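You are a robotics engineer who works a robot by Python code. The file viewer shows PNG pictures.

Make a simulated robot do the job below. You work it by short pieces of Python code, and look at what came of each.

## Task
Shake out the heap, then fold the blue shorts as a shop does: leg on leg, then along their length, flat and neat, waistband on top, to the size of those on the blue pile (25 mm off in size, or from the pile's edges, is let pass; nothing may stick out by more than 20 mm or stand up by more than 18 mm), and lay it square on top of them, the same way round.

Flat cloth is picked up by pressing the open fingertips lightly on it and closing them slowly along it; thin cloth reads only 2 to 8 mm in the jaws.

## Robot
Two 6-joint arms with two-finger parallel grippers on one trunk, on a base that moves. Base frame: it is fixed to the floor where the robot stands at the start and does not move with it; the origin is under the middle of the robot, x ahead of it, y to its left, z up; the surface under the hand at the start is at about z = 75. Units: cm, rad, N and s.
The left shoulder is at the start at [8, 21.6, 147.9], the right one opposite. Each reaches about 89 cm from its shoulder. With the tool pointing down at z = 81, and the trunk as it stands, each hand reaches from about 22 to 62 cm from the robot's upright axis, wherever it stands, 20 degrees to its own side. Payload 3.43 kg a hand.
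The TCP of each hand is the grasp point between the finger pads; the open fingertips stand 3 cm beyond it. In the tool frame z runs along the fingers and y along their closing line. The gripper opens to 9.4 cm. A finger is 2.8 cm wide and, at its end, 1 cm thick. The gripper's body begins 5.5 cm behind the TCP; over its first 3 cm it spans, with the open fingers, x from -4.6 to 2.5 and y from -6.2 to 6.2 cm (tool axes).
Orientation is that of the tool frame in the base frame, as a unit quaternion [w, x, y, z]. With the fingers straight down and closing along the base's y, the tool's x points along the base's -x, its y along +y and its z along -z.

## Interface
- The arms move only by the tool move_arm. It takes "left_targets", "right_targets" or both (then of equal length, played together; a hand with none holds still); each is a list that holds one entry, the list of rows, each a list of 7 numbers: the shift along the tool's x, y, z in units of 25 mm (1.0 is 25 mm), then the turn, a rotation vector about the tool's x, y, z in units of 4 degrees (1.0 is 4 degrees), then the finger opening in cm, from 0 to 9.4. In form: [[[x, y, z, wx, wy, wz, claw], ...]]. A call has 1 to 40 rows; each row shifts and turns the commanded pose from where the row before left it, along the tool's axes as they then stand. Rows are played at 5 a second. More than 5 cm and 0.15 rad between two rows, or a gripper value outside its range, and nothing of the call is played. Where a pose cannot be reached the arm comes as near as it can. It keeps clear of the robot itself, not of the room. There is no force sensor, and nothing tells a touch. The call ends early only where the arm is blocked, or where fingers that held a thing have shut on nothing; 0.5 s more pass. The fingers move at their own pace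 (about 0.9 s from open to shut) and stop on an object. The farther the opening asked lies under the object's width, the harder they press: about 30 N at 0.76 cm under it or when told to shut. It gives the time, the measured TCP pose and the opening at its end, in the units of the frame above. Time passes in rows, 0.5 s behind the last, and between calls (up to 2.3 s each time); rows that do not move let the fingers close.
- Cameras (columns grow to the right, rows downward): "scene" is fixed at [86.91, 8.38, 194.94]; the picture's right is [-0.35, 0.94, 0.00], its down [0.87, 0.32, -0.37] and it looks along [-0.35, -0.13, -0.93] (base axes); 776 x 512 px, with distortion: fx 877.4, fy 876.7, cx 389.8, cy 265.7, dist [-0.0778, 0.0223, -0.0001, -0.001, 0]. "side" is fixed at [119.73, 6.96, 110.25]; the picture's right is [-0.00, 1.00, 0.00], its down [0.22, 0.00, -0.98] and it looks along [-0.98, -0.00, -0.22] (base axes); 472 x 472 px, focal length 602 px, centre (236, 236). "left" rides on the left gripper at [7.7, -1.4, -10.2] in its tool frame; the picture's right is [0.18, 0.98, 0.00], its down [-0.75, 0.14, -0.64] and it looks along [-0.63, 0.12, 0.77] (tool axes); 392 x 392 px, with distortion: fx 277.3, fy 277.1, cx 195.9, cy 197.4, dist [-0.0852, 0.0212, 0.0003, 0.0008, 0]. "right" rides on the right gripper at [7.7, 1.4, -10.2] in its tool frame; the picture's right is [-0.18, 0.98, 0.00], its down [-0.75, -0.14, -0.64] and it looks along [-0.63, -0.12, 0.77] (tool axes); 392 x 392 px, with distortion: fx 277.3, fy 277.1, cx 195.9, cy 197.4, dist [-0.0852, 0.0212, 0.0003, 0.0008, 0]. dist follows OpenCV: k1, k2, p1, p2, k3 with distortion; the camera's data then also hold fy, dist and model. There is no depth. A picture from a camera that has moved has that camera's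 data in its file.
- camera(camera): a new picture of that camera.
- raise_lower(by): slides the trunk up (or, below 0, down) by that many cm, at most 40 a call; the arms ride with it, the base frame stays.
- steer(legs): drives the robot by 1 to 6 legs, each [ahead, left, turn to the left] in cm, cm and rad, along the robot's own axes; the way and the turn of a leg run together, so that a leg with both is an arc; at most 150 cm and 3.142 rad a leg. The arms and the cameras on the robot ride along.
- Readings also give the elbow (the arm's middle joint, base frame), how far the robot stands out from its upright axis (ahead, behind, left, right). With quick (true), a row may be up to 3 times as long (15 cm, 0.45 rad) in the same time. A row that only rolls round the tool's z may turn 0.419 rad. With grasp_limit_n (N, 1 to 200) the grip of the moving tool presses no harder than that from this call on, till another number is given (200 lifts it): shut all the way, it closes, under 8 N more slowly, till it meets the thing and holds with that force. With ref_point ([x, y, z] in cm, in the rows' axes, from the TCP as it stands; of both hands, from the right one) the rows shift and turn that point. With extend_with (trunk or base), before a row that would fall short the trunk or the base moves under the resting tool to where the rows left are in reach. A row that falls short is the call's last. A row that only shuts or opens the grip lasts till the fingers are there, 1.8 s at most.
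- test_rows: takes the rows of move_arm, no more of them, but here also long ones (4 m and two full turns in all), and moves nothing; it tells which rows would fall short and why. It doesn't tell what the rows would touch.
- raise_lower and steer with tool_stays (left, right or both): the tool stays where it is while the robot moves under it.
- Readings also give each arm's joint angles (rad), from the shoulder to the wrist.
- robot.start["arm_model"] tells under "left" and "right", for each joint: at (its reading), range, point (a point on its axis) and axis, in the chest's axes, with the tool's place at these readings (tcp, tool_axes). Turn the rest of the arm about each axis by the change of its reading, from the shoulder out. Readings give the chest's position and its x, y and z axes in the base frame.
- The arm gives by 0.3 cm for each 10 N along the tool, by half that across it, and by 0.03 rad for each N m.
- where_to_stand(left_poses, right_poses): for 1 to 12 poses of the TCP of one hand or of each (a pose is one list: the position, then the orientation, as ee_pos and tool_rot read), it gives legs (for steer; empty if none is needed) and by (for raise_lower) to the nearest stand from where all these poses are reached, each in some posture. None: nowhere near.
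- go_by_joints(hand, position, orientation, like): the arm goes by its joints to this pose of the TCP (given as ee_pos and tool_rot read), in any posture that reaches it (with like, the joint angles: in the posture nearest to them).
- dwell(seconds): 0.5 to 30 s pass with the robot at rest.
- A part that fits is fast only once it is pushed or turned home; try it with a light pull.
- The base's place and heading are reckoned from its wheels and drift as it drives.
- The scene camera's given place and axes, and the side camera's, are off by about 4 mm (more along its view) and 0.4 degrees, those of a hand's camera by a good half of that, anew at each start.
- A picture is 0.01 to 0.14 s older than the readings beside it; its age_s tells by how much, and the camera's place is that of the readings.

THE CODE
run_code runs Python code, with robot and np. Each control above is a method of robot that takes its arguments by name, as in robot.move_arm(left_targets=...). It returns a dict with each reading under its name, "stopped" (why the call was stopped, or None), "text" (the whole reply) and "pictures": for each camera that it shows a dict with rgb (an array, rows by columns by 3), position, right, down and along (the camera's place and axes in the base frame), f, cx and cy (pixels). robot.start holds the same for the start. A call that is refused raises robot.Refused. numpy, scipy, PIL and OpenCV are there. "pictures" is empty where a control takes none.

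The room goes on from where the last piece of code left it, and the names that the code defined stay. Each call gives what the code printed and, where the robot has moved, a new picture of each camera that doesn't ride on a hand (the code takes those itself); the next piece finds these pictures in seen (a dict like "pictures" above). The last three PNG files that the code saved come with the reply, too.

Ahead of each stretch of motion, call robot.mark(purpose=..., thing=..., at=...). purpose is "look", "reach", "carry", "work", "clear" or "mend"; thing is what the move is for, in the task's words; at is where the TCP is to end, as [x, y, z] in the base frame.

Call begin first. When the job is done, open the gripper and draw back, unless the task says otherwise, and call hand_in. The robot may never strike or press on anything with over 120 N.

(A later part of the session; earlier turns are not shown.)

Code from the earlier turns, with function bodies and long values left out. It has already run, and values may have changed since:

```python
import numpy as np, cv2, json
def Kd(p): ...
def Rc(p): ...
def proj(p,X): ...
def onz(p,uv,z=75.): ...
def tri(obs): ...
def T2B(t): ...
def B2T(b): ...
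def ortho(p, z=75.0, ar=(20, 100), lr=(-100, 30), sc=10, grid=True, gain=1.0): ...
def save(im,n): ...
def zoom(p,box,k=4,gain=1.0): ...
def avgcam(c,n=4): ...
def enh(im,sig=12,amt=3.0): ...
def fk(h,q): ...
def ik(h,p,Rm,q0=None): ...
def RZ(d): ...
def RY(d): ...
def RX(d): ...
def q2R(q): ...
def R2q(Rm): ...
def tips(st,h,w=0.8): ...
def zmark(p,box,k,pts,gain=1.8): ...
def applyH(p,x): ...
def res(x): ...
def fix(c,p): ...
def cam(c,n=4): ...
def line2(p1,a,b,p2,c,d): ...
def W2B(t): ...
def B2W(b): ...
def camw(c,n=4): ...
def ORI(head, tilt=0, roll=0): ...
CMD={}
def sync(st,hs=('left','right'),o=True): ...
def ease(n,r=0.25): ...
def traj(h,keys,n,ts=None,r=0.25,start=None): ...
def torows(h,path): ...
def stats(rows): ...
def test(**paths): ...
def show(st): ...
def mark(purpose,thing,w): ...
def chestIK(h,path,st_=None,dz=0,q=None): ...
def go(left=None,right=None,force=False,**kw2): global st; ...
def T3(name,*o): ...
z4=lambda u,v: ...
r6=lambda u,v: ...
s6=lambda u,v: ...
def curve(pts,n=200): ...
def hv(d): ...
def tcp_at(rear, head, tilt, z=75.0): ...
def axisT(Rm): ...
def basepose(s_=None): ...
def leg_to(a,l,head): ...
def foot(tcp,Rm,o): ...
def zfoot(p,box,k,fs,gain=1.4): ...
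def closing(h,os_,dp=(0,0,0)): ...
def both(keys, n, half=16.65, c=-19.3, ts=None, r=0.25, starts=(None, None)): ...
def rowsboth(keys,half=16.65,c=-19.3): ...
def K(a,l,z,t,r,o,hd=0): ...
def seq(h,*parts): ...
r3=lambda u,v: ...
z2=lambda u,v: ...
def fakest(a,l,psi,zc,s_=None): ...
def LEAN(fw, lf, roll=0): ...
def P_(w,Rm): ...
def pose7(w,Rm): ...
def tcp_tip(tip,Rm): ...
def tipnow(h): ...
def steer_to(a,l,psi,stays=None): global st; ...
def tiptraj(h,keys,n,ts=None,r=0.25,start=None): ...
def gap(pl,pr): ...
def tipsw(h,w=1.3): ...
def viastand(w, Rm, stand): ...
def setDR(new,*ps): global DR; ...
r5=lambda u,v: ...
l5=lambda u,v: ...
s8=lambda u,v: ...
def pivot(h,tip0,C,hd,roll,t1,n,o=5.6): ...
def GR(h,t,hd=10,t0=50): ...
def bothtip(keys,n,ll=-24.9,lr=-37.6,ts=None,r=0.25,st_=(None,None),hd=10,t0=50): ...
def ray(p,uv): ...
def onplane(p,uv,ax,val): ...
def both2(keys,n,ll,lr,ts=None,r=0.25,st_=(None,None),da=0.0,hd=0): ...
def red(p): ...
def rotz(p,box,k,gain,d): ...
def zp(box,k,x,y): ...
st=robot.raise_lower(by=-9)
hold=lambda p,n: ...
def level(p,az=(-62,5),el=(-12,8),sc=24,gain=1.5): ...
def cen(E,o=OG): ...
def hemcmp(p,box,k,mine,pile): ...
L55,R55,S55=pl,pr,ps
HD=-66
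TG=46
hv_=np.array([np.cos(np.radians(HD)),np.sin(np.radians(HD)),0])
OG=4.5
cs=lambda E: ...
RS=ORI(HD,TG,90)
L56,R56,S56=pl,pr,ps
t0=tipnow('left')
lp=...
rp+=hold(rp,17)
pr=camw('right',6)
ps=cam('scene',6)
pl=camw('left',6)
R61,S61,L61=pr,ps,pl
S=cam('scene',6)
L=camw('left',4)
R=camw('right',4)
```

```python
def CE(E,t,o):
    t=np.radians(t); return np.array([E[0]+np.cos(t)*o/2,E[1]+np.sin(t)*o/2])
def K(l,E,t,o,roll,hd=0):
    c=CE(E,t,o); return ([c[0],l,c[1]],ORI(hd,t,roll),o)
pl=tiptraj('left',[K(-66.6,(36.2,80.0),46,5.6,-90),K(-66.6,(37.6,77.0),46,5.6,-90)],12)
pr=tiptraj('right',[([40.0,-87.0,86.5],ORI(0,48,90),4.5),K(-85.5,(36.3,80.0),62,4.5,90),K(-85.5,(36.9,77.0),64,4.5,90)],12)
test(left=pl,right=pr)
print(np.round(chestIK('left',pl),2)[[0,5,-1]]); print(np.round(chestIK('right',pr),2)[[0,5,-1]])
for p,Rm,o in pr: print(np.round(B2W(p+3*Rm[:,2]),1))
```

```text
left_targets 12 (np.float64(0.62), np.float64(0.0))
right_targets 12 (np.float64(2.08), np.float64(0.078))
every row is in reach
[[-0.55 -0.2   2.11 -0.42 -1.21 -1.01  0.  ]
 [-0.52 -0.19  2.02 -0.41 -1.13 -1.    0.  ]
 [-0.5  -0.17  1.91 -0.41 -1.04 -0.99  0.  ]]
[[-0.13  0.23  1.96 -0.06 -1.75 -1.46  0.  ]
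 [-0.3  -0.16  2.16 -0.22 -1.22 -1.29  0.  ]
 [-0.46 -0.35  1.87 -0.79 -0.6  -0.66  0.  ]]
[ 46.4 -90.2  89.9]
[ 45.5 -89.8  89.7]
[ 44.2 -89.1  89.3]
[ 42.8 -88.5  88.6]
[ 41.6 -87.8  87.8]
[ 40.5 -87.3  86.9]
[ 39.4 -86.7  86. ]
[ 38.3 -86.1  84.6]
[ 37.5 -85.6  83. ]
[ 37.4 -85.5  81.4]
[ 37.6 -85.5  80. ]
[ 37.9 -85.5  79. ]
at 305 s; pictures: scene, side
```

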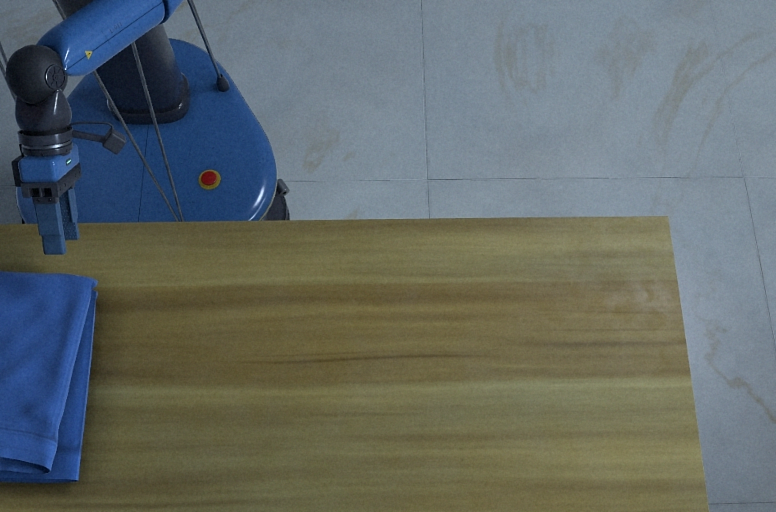

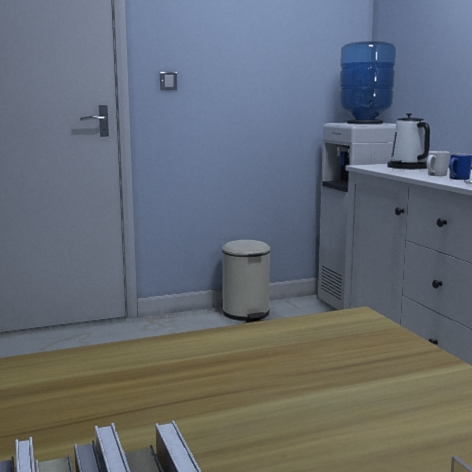

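```python
mark('mend','the length fold of the blue shorts: regrip to lay them square',[41,-66.6,80.5])
go(left=pl,right=pr)
L62=camw('left',4); R62=camw('right',4); S62=cam('scene',4)
save(zoom(L62,(60,20,340,260),3.5,1.5),'b.png')
save(zoom(R62,(60,20,340,260),3.5,1.5),'c.png')
save(ortho(S62,79.5,(30,76),(-85,-55),20,gain=1.4),'a.png')
```

```text
left W [ 37.42 -66.56  81.07] err [ 0.03  0.04 -0.03] rot err 0.4 open 5.66 q [-0.496, -0.171, 0.0, 1.909, -0.407, -1.031, -0.99]
right W [ 35.08 -85.43  80.22] err [-0.11  0.07 -0.12] rot err 0.2 open 4.56 q [-0.468, -0.354, 0.0, 1.869, -0.796, -0.599, -0.654]
clock 307.5 chest [-11.28 -73.85 129.96] stopped None
["left joints allow a turn about the tool's z of: [1.92, -4.014]", "right joints allow a turn about the tool's z of: [3.665, -2.269]"]
at 307 s; pictures: scene, side, b.png, c.png, a.png
```

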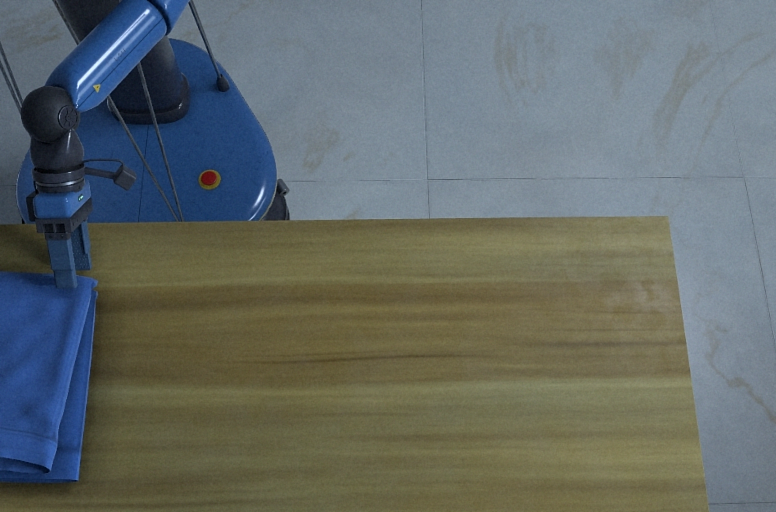

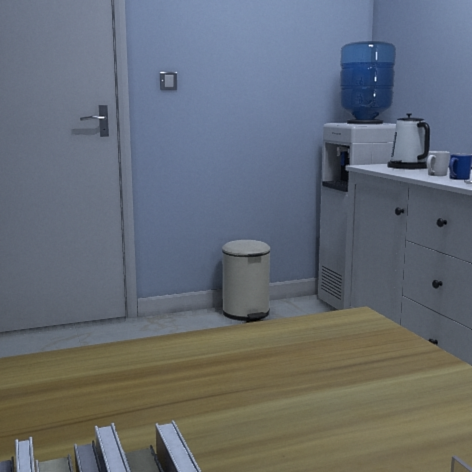

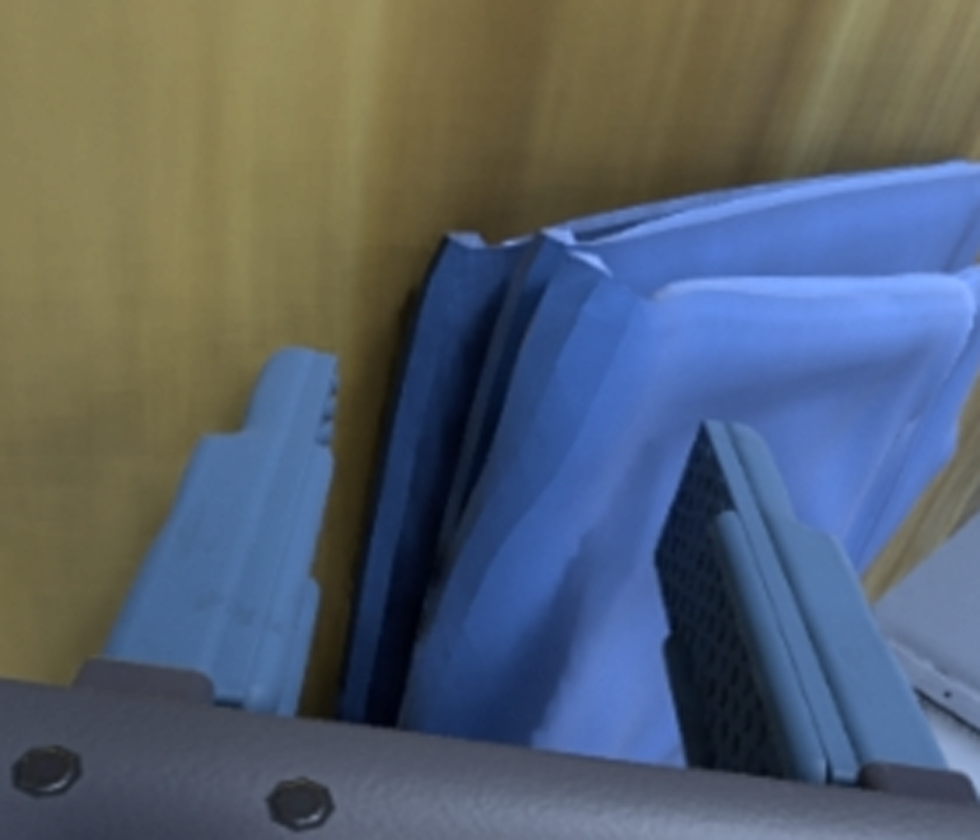

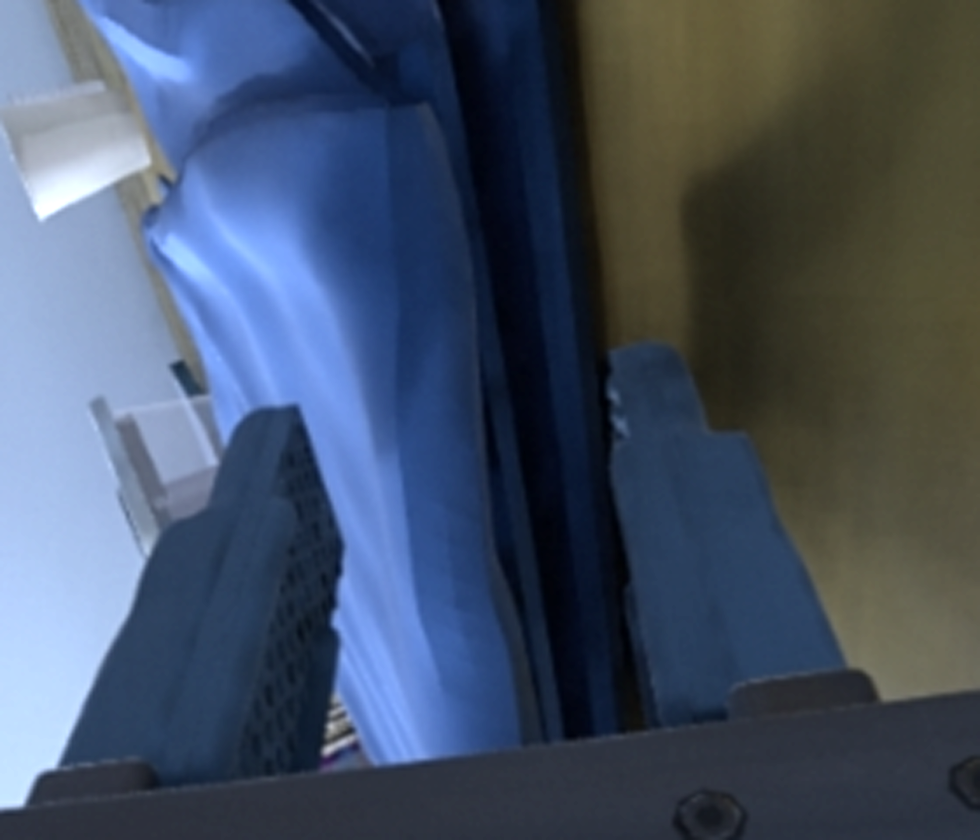

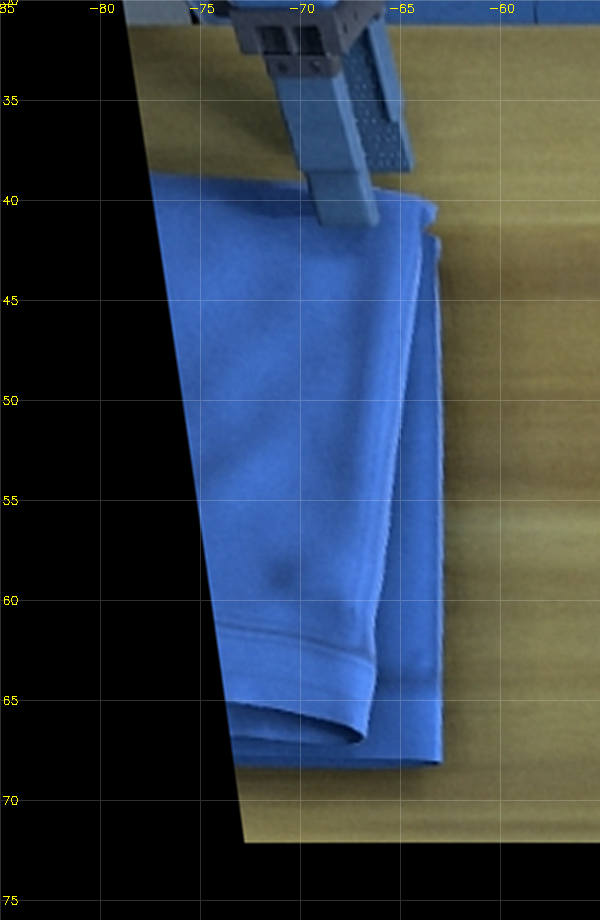

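```python
bx=(60,20,340,260)
def Z(pts,box=bx,k=3.5): return [zp(box,k,x,y) for x,y in pts]
np.set_printoptions(precision=2,suppress=True)
print('cams',B2T(L62['position']),B2T(R62['position']))
print('R bottom edge'); 
for a in (38.2,39.0): print(onplane(R62,Z([(430,105),(468,260),(482,430),(497,570),(522,680)]),0,a))
print('R mid facet'); print(onplane(R62,Z([(388,110),(398,300),(402,450),(430,680)]),0,38.3))
print('L bottom edge')
for a in (39.0,39.8): print(onplane(L62,Z([(572,252),(530,330),(490,450),(440,580),(405,720)]),0,a))
print('L mid');print(onplane(L62,Z([(610,275),(545,385),(490,560)]),0,39.2))
print('L top');print(onplane(L62,Z([(650,298),(600,440),(560,600)]),0,39.4))
print('box top edge L');print(onplane(L62,Z([(545,232),(495,370),(450,520)]),0,40.7))
```

```text
cams [ 28.63 -58.74  86.8 ] [ 25.28 -92.97  83.16]
R bottom edge
[[ 38.2  -90.38  78.05]
 [ 38.2  -88.24  77.94]
 [ 38.2  -85.56  78.25]
 [ 38.2  -82.86  78.49]
 [ 38.2  -80.15  78.46]]
[[ 39.   -90.22  77.73]
 [ 39.   -87.95  77.61]
 [ 39.   -85.11  77.94]
 [ 39.   -82.23  78.2 ]
 [ 39.   -79.35  78.17]]
R mid facet
[[ 38.3  -90.45  78.6 ]
 [ 38.3  -87.99  79.07]
 [ 38.3  -85.71  79.58]
 [ 38.3  -81.08  80.18]]
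L bottom edge
[[ 39.   -62.81  79.58]
 [ 39.   -64.06  79.21]
 [ 39.   -66.11  79.  ]
 [ 39.   -68.96  78.57]
 [ 39.   -72.62  78.43]]
[[ 39.8  -63.12  79.02]
 [ 39.8  -64.47  78.63]
 [ 39.8  -66.68  78.4 ]
 [ 39.8  -69.75  77.94]
 [ 39.8  -73.69  77.78]]
L mid
[[ 39.2  -62.93  80.1 ]
 [ 39.2  -64.79  79.55]
 [ 39.2  -68.09  79.35]]
L top
[[ 39.4  -63.04  80.65]
 [ 39.4  -65.21  80.56]
 [ 39.4  -68.07  80.72]]
box top edge L
[[ 40.7  -63.38  77.82]
 [ 40.7  -65.89  77.45]
 [ 40.7  -69.2   77.16]]
at 307 s; pictures: none, as the robot has not moved
```

```python
def P(l,E,t,o,roll,hd=0):
    w,Rm,o=K(l,E,t,o,roll,hd); return (W2B(w)-3*Rm[:,2],Rm,o)
EL=[(38.1,77.15),(38.9,77.3),(39.6,77.4),(40.1,77.5),(40.25,77.9),(40.25,78.4),(40.25,78.85),(40.3,79.05),(40.6,79.08),(41.0,79.08),(41.35,79.08),(41.55,79.08)]
ER=[(37.5,77.25),(38.4,77.55),(39.2,77.72),(39.75,77.8),(39.9,78.2),(39.9,78.7),(39.9,79.15),(39.95,79.35),(40.25,79.38),(40.65,79.38),(41.0,79.38),(41.2,79.38)]
pl=[P(-66.6,e,46,5.6,-90) for e in EL]; pr=[P(-85.5,e,64,4.5,90) for e in ER]
print(B2W(CMD['left'][0]),B2W(pl[0][0]))
test(left=pl,right=pr)
go(left=pl,right=pr)
L63=camw('left',4); R63=camw('right',4); S63=cam('scene',4)
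save(zoom(L63,(60,20,340,260),3.5,1.5),'b.png')
save(zoom(R63,(60,20,340,260),3.5,1.5),'c.png')
save(ortho(S63,79.5,(30,76),(-85,-55),20,gain=1.4),'a.png')
```

```text
[ 37.39 -66.6   81.1 ] [ 37.89 -66.6   81.25]
left_targets 12 (np.float64(0.81), np.float64(0.0))
right_targets 12 (np.float64(0.95), np.float64(0.0))
every row is in reach
left W [ 41.4  -66.57  83.16] err [ 0.06  0.03 -0.02] rot err 0.4 open 5.66 q [-0.438, -0.068, 0.0, 1.874, -0.351, -1.075, -1.079]
right W [ 39.41 -85.39  82.58] err [-0.08  0.11 -0.14] rot err 0.2 open 4.56 q [-0.394, -0.255, 0.0, 1.868, -0.623, -0.627, -0.864]
clock 310.2 chest [-11.28 -73.85 129.96] stopped None
["left joints allow a turn about the tool's z of: [1.92, -4.014]", "right joints allow a turn about the tool's z of: [3.84, -2.094]"]
at 310 s; pictures: scene, side, b.png, c.png, a.png
```

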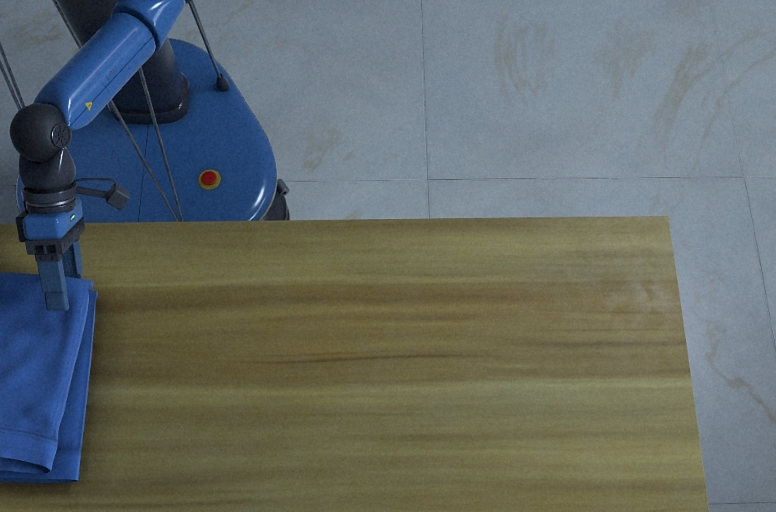

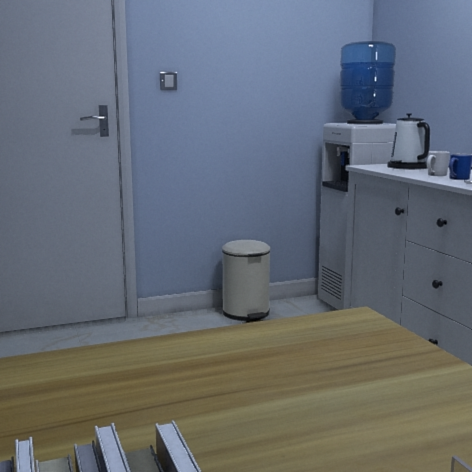

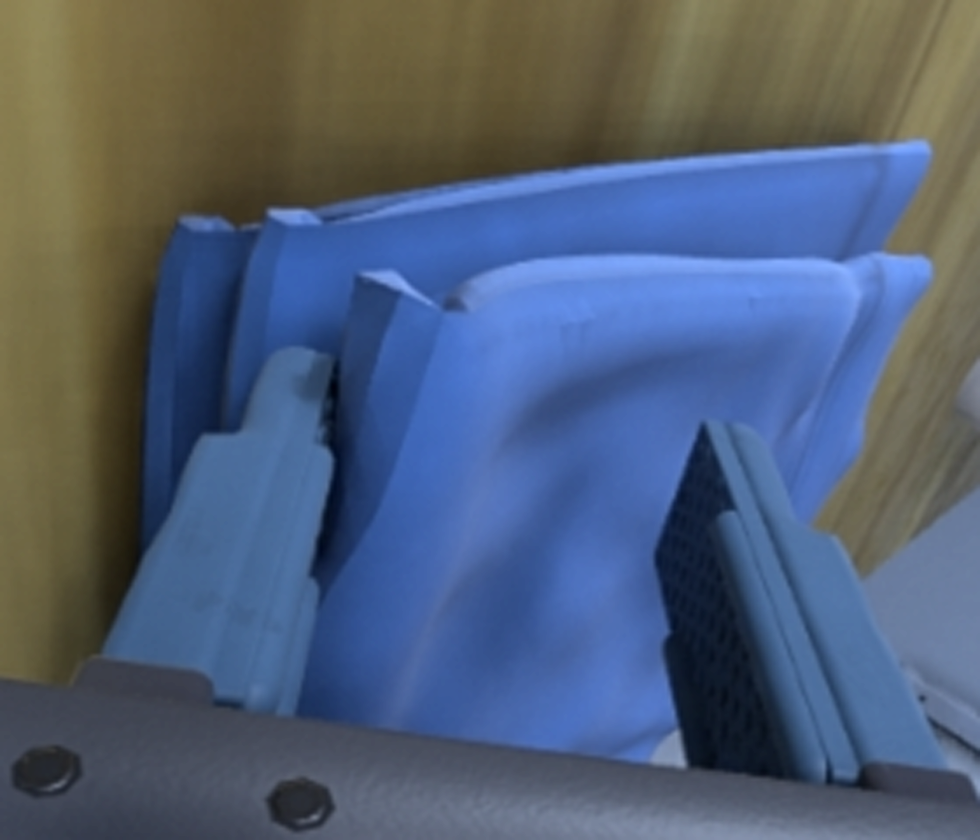

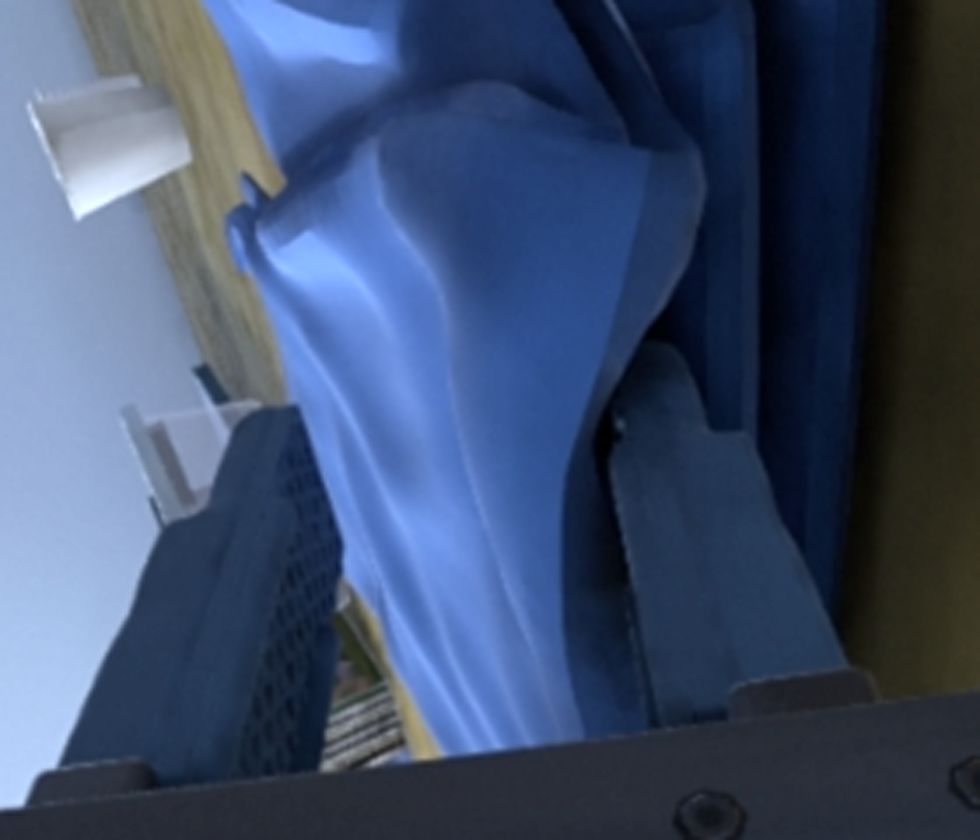

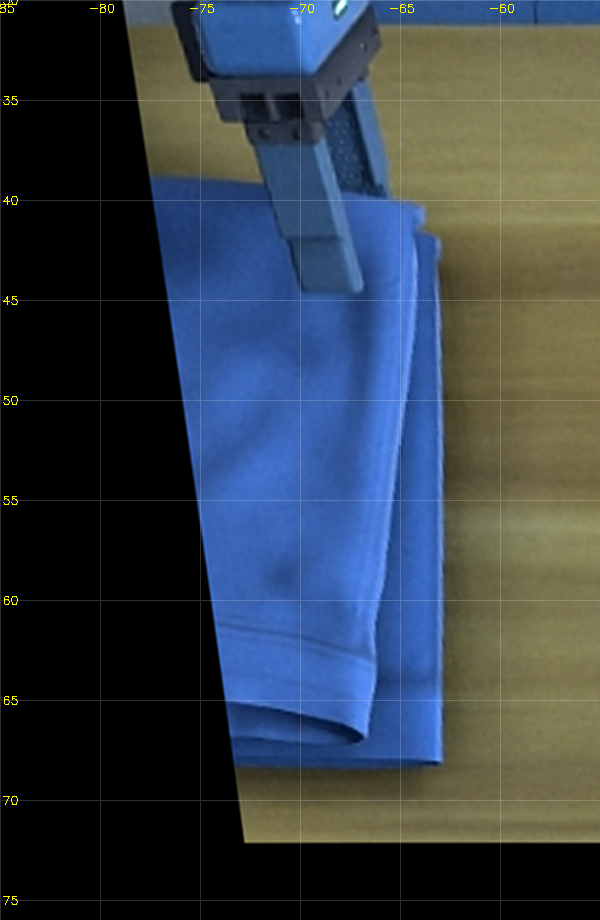

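```python
def tipco(h,X):
    p=np.array(st[h+'_ee_pos']); Rm=CMD[h][1]; t=B2W(p+3*Rm[:,2]); d=B2T(Rm[:,2]); n=np.array([-d[2],0,d[0]])
    return np.c_[(t-X)@d,(X-t)@n,X[:,1]]
Sx=proj(S63,T2B(np.array([[40.25,-63.85,79.5],[41.1,-63.85,79.5]])))
X=T3('corner',(S63,Sx[0]),(L63,zp(bx,3.5,400,285))); print(tipco('left',X[None]))
for l in(-65.2,-66.6,-68):
    X=onplane(L63,Z([(410,400),(385,490),(350,550),(325,590),(310,680)]),1,l); print(l,X,tipco('left',X))
for l in(-85.5,):
    X=onplane(R63,Z([(610,350),(585,420),(568,480),(562,560),(570,650),(455,420),(475,520)]),1,l); print(l,X,tipco('right',X))
```

```text
corner [ 40.79 -63.32  80.86] [0.05, 0.05]
[[  1.84  -2.08 -63.32]]
-65.2 [[ 41.61 -65.2   80.56]
 [ 39.79 -65.2   82.08]
 [ 38.65 -65.2   82.77]
 [ 37.99 -65.2   83.16]
 [ 37.03 -65.2   84.1 ]] [[  1.04  -1.72 -65.2 ]
 [  3.41  -1.9  -65.2 ]
 [  4.7   -2.19 -65.2 ]
 [  5.45  -2.37 -65.2 ]
 [  6.79  -2.35 -65.2 ]]
-66.6 [[ 43.56 -66.6   78.75]
 [ 41.35 -66.6   80.6 ]
 [ 39.97 -66.6   81.44]
 [ 39.15 -66.6   81.91]
 [ 38.   -66.6   83.06]] [[ -1.62  -1.67 -66.6 ]
 [  1.26  -1.88 -66.6 ]
 [  2.83  -2.23 -66.6 ]
 [  3.74  -2.46 -66.6 ]
 [  5.38  -2.43 -66.6 ]]
-68 [[ 45.52 -68.    76.94]
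 [ 42.91 -68.    79.12]
 [ 41.28 -68.    80.11]
 [ 40.32 -68.    80.66]
 [ 38.96 -68.    82.02]] [[ -4.29  -1.61 -68.  ]
 [ -0.89  -1.86 -68.  ]
 [  0.96  -2.28 -68.  ]
 [  2.04  -2.54 -68.  ]
 [  3.96  -2.51 -68.  ]]
-85.5 [[ 43.48 -85.5   77.59]
 [ 41.65 -85.5   79.21]
 [ 40.33 -85.5   80.3 ]
 [ 38.73 -85.5   81.33]
 [ 37.19 -85.5   82.11]
 [ 43.2  -85.5   80.77]
 [ 40.33 -85.5   81.8 ]] [[ -2.84  -2.7  -85.5 ]
 [ -0.49  -2.04 -85.5 ]
 [  1.18  -1.65 -85.5 ]
 [  3.06  -1.43 -85.5 ]
 [  4.8   -1.39 -85.5 ]
 [ -1.2    0.03 -85.5 ]
 [  1.84  -0.29 -85.5 ]]
at 310 s; pictures: none, as the robot has not moved
```

```python
def closep(h,t,seq):
    p,Rm,o=CMD[h]; n=T2B(np.array([np.cos(np.radians(t)),0,np.sin(np.radians(t))]))
    return [(p-n*e,Rm,oo) for e,oo in seq]
pl=closep('left',46,[(0.03,4.7),(0.15,3.8),(0.5,2.8),(0.9,1.8),(1.3,0.8),(1.6,0),(1.75,0),(1.75,0)])
pr=closep('right',64,[(0.0,4.2),(0.03,3.6),(0.12,2.8),(0.4,1.9),(0.75,0.9),(1.05,0),(1.2,0),(1.2,0)])
go(left=pl,right=pr)
L64=camw('left',4); R64=camw('right',4); S64=cam('scene',4)
save(zoom(L64,(60,20,340,260),3.5,1.5),'b.png')
save(zoom(R64,(60,20,340,260),3.5,1.5),'c.png')
save(ortho(S64,79.5,(30,76),(-85,-55),20,gain=1.4),'a.png')
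print(tipnow('left'),tipnow('right'))
```

```text
left W [ 40.17 -66.57  81.93] err [0.04 0.03 0.01] rot err 0.6 open 0.76 q [-0.454, -0.103, 0.0, 1.869, -0.368, -1.042, -1.049]
right W [ 38.81 -85.42  81.51] err [-0.15  0.08 -0.13] rot err 0.2 open 0.8 q [-0.403, -0.267, 0.0, 1.843, -0.672, -0.597, -0.808]
clock 312.4 chest [-11.3  -73.86 129.96] stopped None
["left joints allow a turn about the tool's z of: [1.92, -4.014]", "right joints allow a turn about the tool's z of: [3.84, -2.094]"]
[ 42.28 -66.6   79.84] [ 41.66 -85.5   80.32]
at 312 s; pictures: scene, side, b.png, c.png, a.png
```

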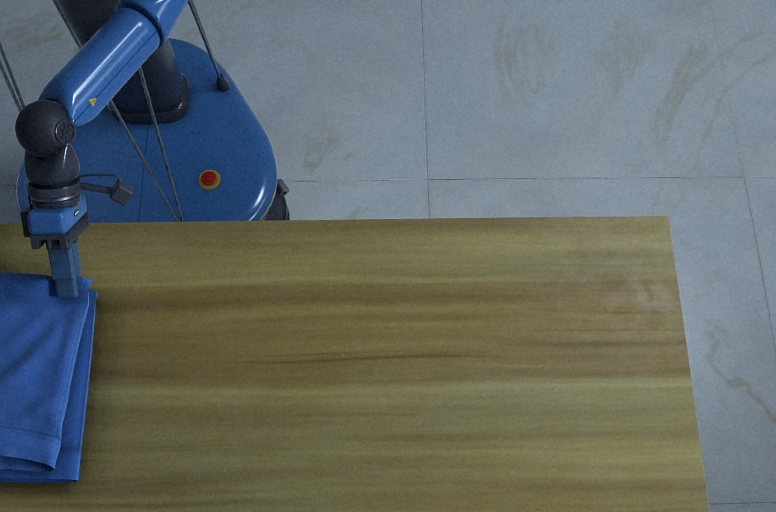

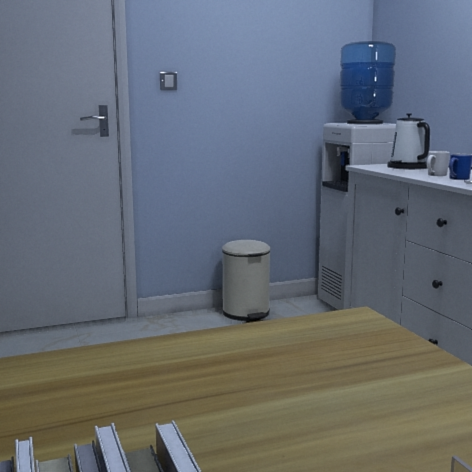

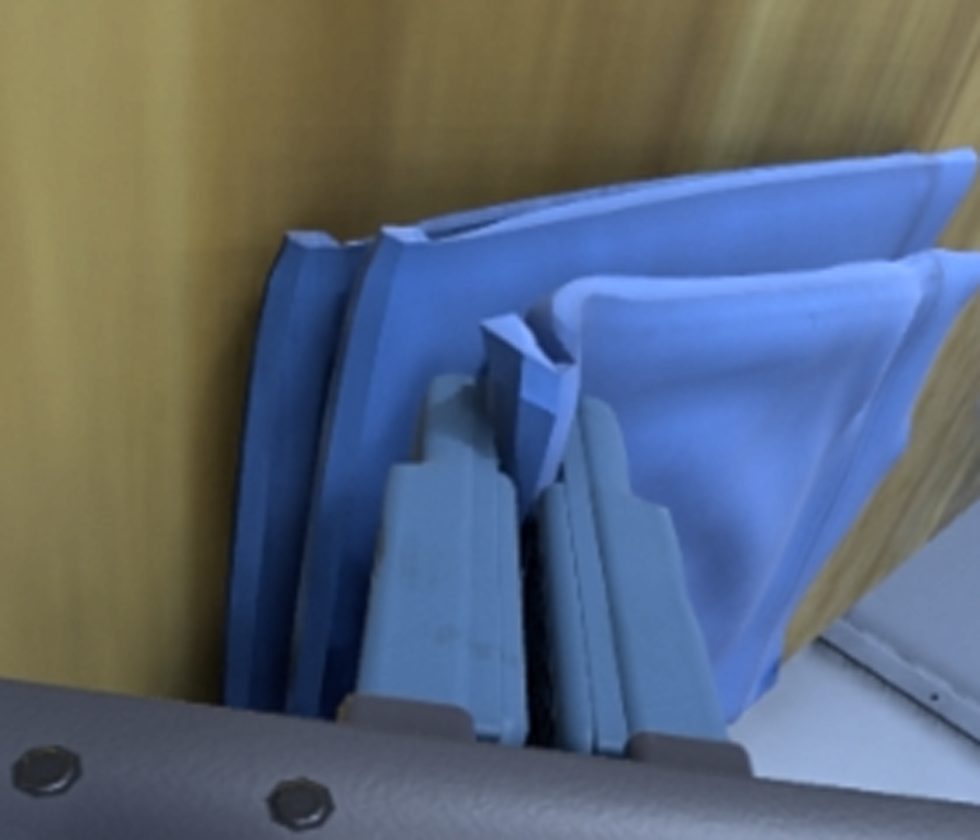

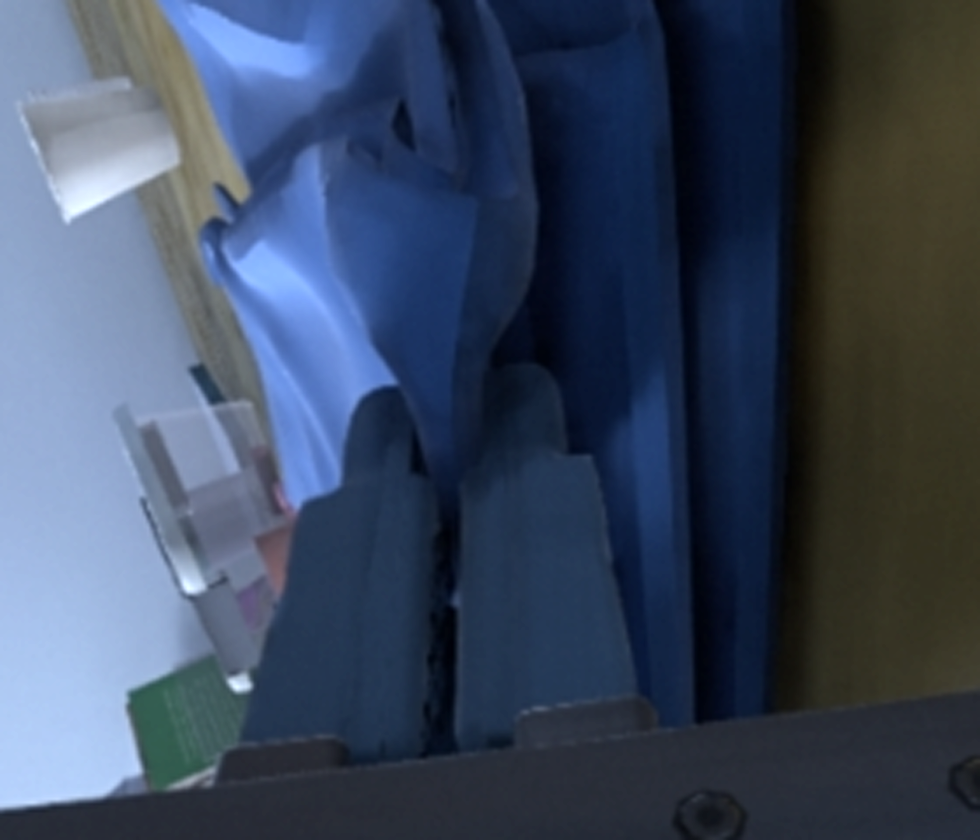

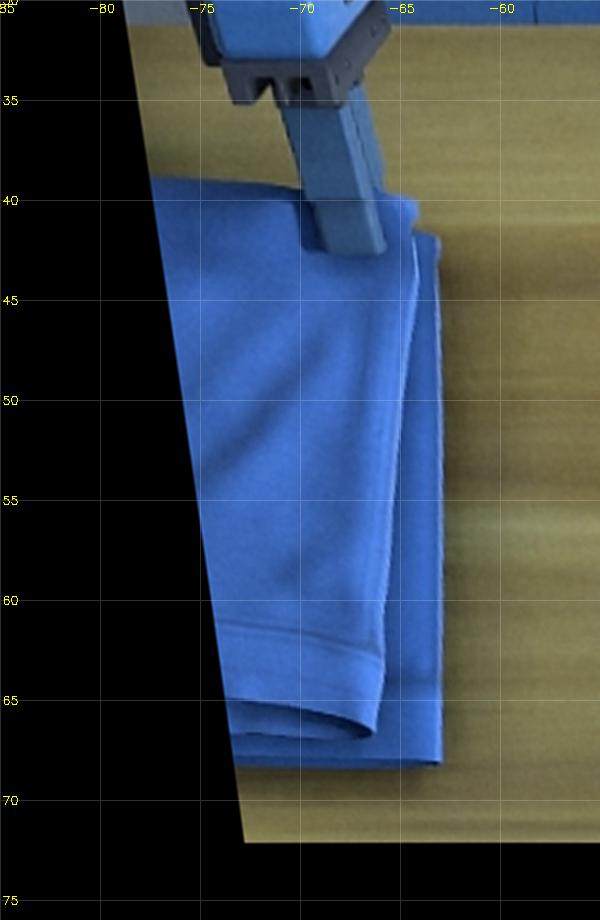

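```python
ll,lr=-66.6,-85.5
def keys(l,roll,ks): return [([a,l,z],ORI(0,t,roll),0) for a,z,t in ks]
pl=tiptraj('left',keys(ll,-90,[(44.8,86,46),(53,97,42),(63,105,37),(71,106.5,35)]),26)
pr=tiptraj('right',keys(lr,90,[(44.6,86,54),(53,97,43),(63,105,37),(71,106.5,35)]),26)
test(left=pl,right=pr)
for a_,b_ in zip(pl,pr):
    A=B2W(a_[0]+3*a_[1][:,2]);B=B2W(b_[0]+3*b_[1][:,2]); print(A,B,round(np.linalg.norm(A-B),2))
print(chestIK('left',pl)[[0,10,-1]]); print(chestIK('right',pr)[[0,10,-1]])
```

```text
left_targets 26 (np.float64(2.1), np.float64(0.013))
right_targets 26 (np.float64(2.1), np.float64(0.041))
every row is in reach
[ 42.47 -66.6   80.42] [ 41.91 -85.5   80.87] 18.91
[ 42.74 -66.6   81.21] [ 42.26 -85.5   81.63] 18.91
[ 43.11 -66.6   82.21] [ 42.72 -85.5   82.58] 18.91
[ 43.59 -66.6   83.41] [ 43.31 -85.5   83.72] 18.9
[ 44.2  -66.6   84.78] [ 44.03 -85.5   85.03] 18.9
[ 44.96 -66.6   86.3 ] [ 44.91 -85.5   86.5 ] 18.9
[ 45.9  -66.6   87.96] [ 45.94 -85.5   88.11] 18.9
[ 46.96 -66.6   89.61] [ 47.04 -85.5   89.74] 18.9
[ 48.1  -66.6   91.24] [ 48.2  -85.5   91.34] 18.9
[ 49.31 -66.6   92.81] [ 49.4 -85.5  92.9] 18.9
[ 50.58 -66.6   94.34] [ 50.64 -85.5   94.41] 18.9
[ 51.88 -66.6   95.81] [ 51.93 -85.5   95.87] 18.9
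[ 53.2  -66.6   97.21] [ 53.25 -85.5   97.26] 18.9
[ 54.57 -66.6   98.64] [ 54.62 -85.5   98.68] 18.9
[ 56.  -66.6 100.1] [ 56.05 -85.5  100.14] 18.9
[ 57.49 -66.6  101.52] [ 57.54 -85.5  101.55] 18.9
[ 59.04 -66.6  102.82] [ 59.09 -85.5  102.84] 18.9
[ 60.66 -66.6  103.92] [ 60.69 -85.5  103.94] 18.9
[ 62.32 -66.6  104.76] [ 62.35 -85.5  104.77] 18.9
[ 64.03 -66.6  105.31] [ 64.05 -85.5  105.32] 18.9
[ 65.65 -66.6  105.75] [ 65.67 -85.5  105.76] 18.9
[ 67.12 -66.6  106.08] [ 67.14 -85.5  106.08] 18.9
[ 68.41 -66.6  106.3 ] [ 68.42 -85.5  106.3 ] 18.9
[ 69.5  -66.6  106.42] [ 69.51 -85.5  106.42] 18.9
[ 70.37 -66.6  106.48] [ 70.37 -85.5  106.48] 18.9
[ 71.  -66.6 106.5] [ 71.  -85.5 106.5] 18.9
[[-0.46 -0.09  1.88 -0.37 -1.07 -1.05  0.  ]
 [-0.36  0.25  1.95 -0.24 -1.49 -1.28  0.  ]
 [-0.23  1.01  1.05 -0.13 -1.47 -1.37  0.  ]]
[[-0.39 -0.26  1.86 -0.61 -0.63 -0.88  0.  ]
 [-0.26  0.19  2.   -0.19 -1.42 -1.36  0.  ]
 [-0.17  0.99  1.1  -0.09 -1.49 -1.43  0.  ]]
at 312 s; pictures: scene, side
```

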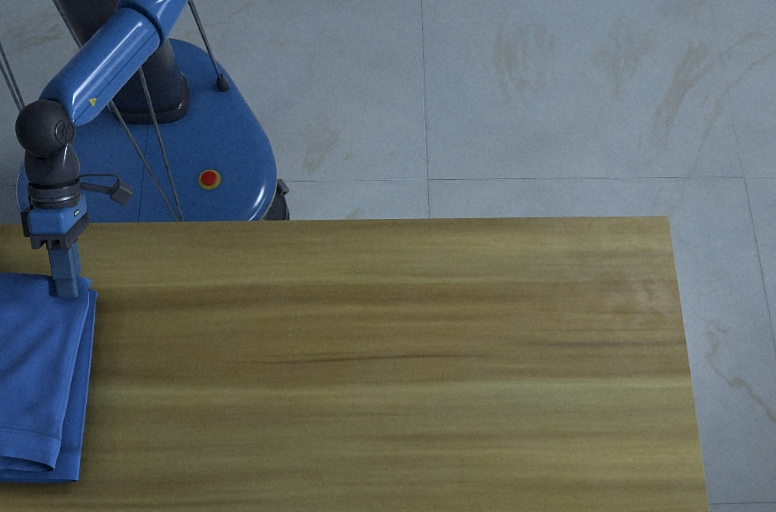

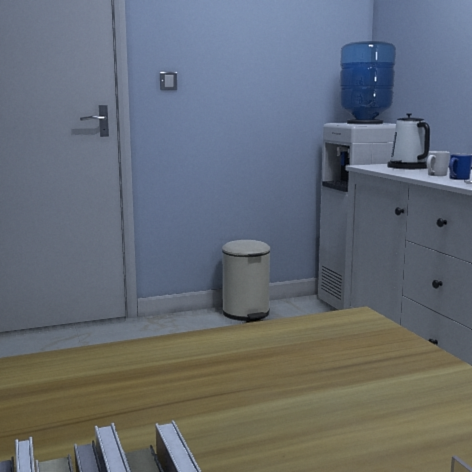

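```python
mark('mend','the blue shorts: lift them off the pile to lay them square',[69.3,-66.6,109])
go(left=pl,right=pr)
L65=camw('left',4); R65=camw('right',4); S65=cam('scene',4)
save(zoom(L65,(0,0,392,392),2.5,1.5),'b.png')
save(zoom(R65,(0,0,392,392),2.5,1.5),'c.png')
save(zoom(S65,(0,230,200,512),3.5,1.5),'a.png')
```

```text
left W [ 69.36 -66.51 108.88] err [ 0.08  0.09 -0.08] rot err 0.4 open 0.76 q [-0.223, 1.011, 0.0, 1.056, -0.124, -1.468, -1.372]
right W [ 69.18 -85.17 108.78] err [-0.1   0.33 -0.18] rot err 0.6 open 0.8 q [-0.171, 0.979, 0.0, 1.115, -0.099, -1.485, -1.433]
clock 318.2 chest [-11.22 -73.85 129.96] stopped None
["left joints allow a turn about the tool's z of: [1.571, -4.363]", "right joints allow a turn about the tool's z of: [4.363, -1.571]"]
at 319 s; pictures: scene, side, b.png, c.png, a.png
```

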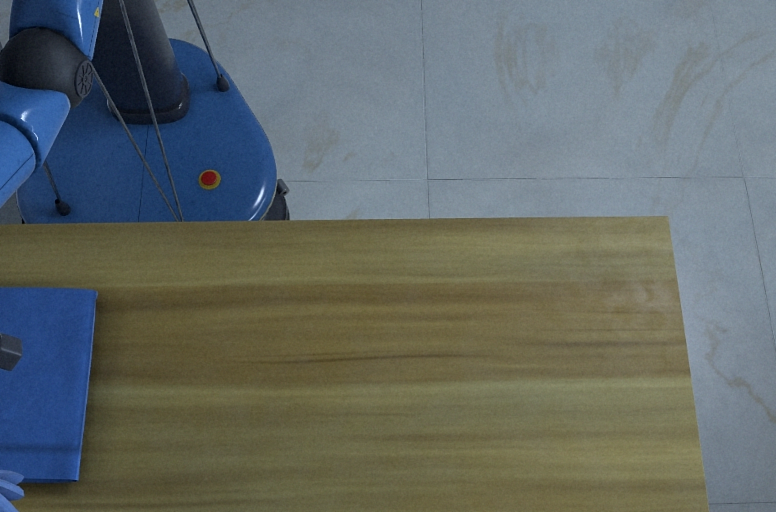

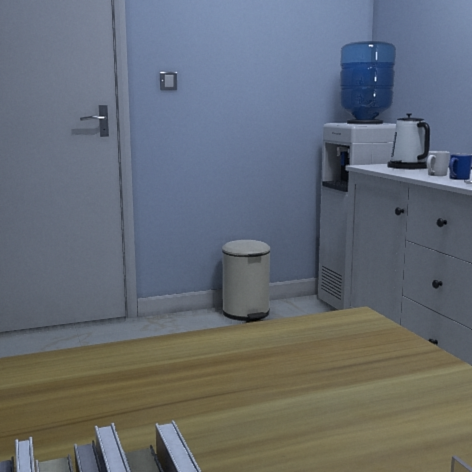

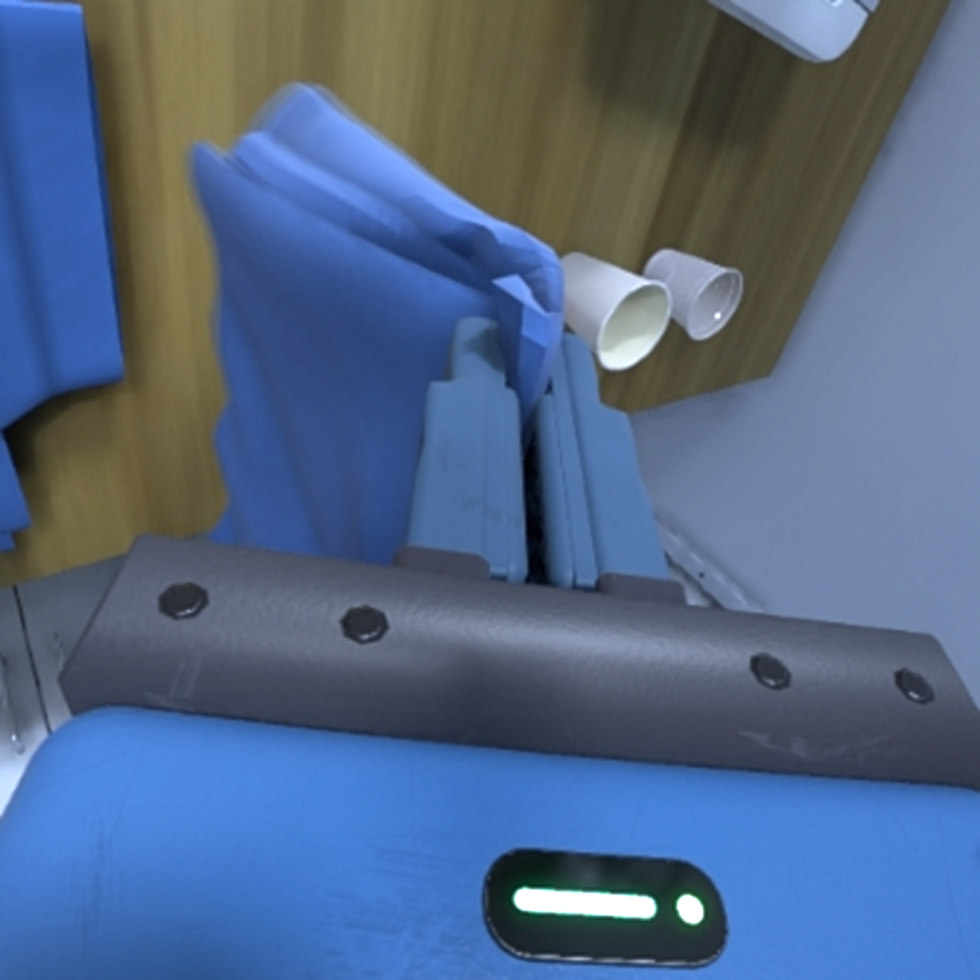

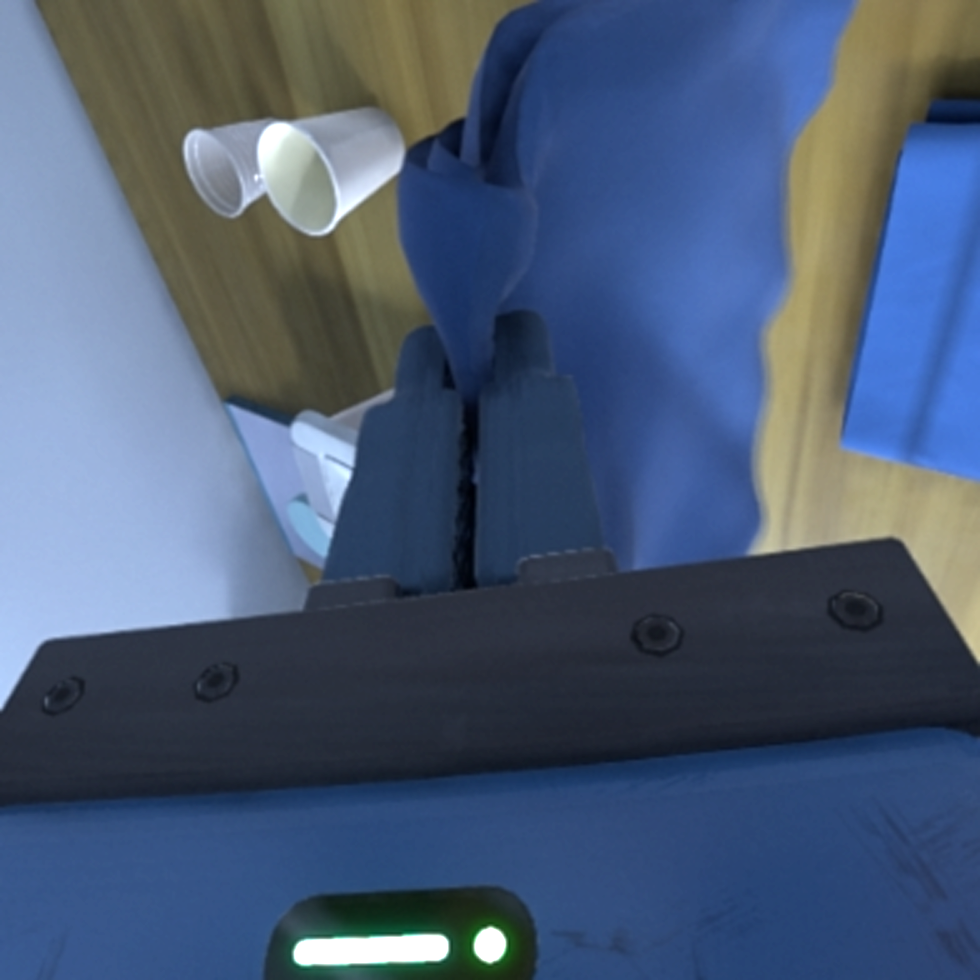

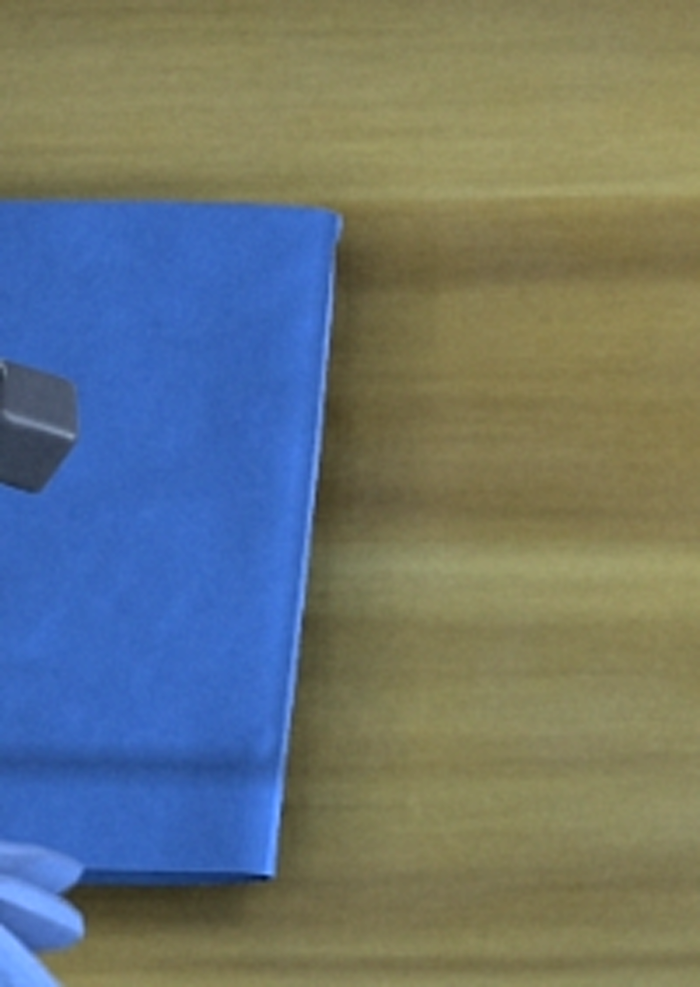

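```python
L65=camw('left',4); R65=camw('right',4); S65=cam('scene',4)
save(zoom(L65,(50,10,250,170),5,1.5),'b.png')
save(zoom(S65,(0,440,100,512),8,1.5),'a.png')
save(np.hstack([ortho(S65,78.1,(36,76),(-78,-58),20,gain=1.5),ortho(L65,78.1,(36,76),(-98,-58),20,gain=1.5)]),'c.png')
```

```text
at 320 s; pictures: b.png, a.png, c.png
```

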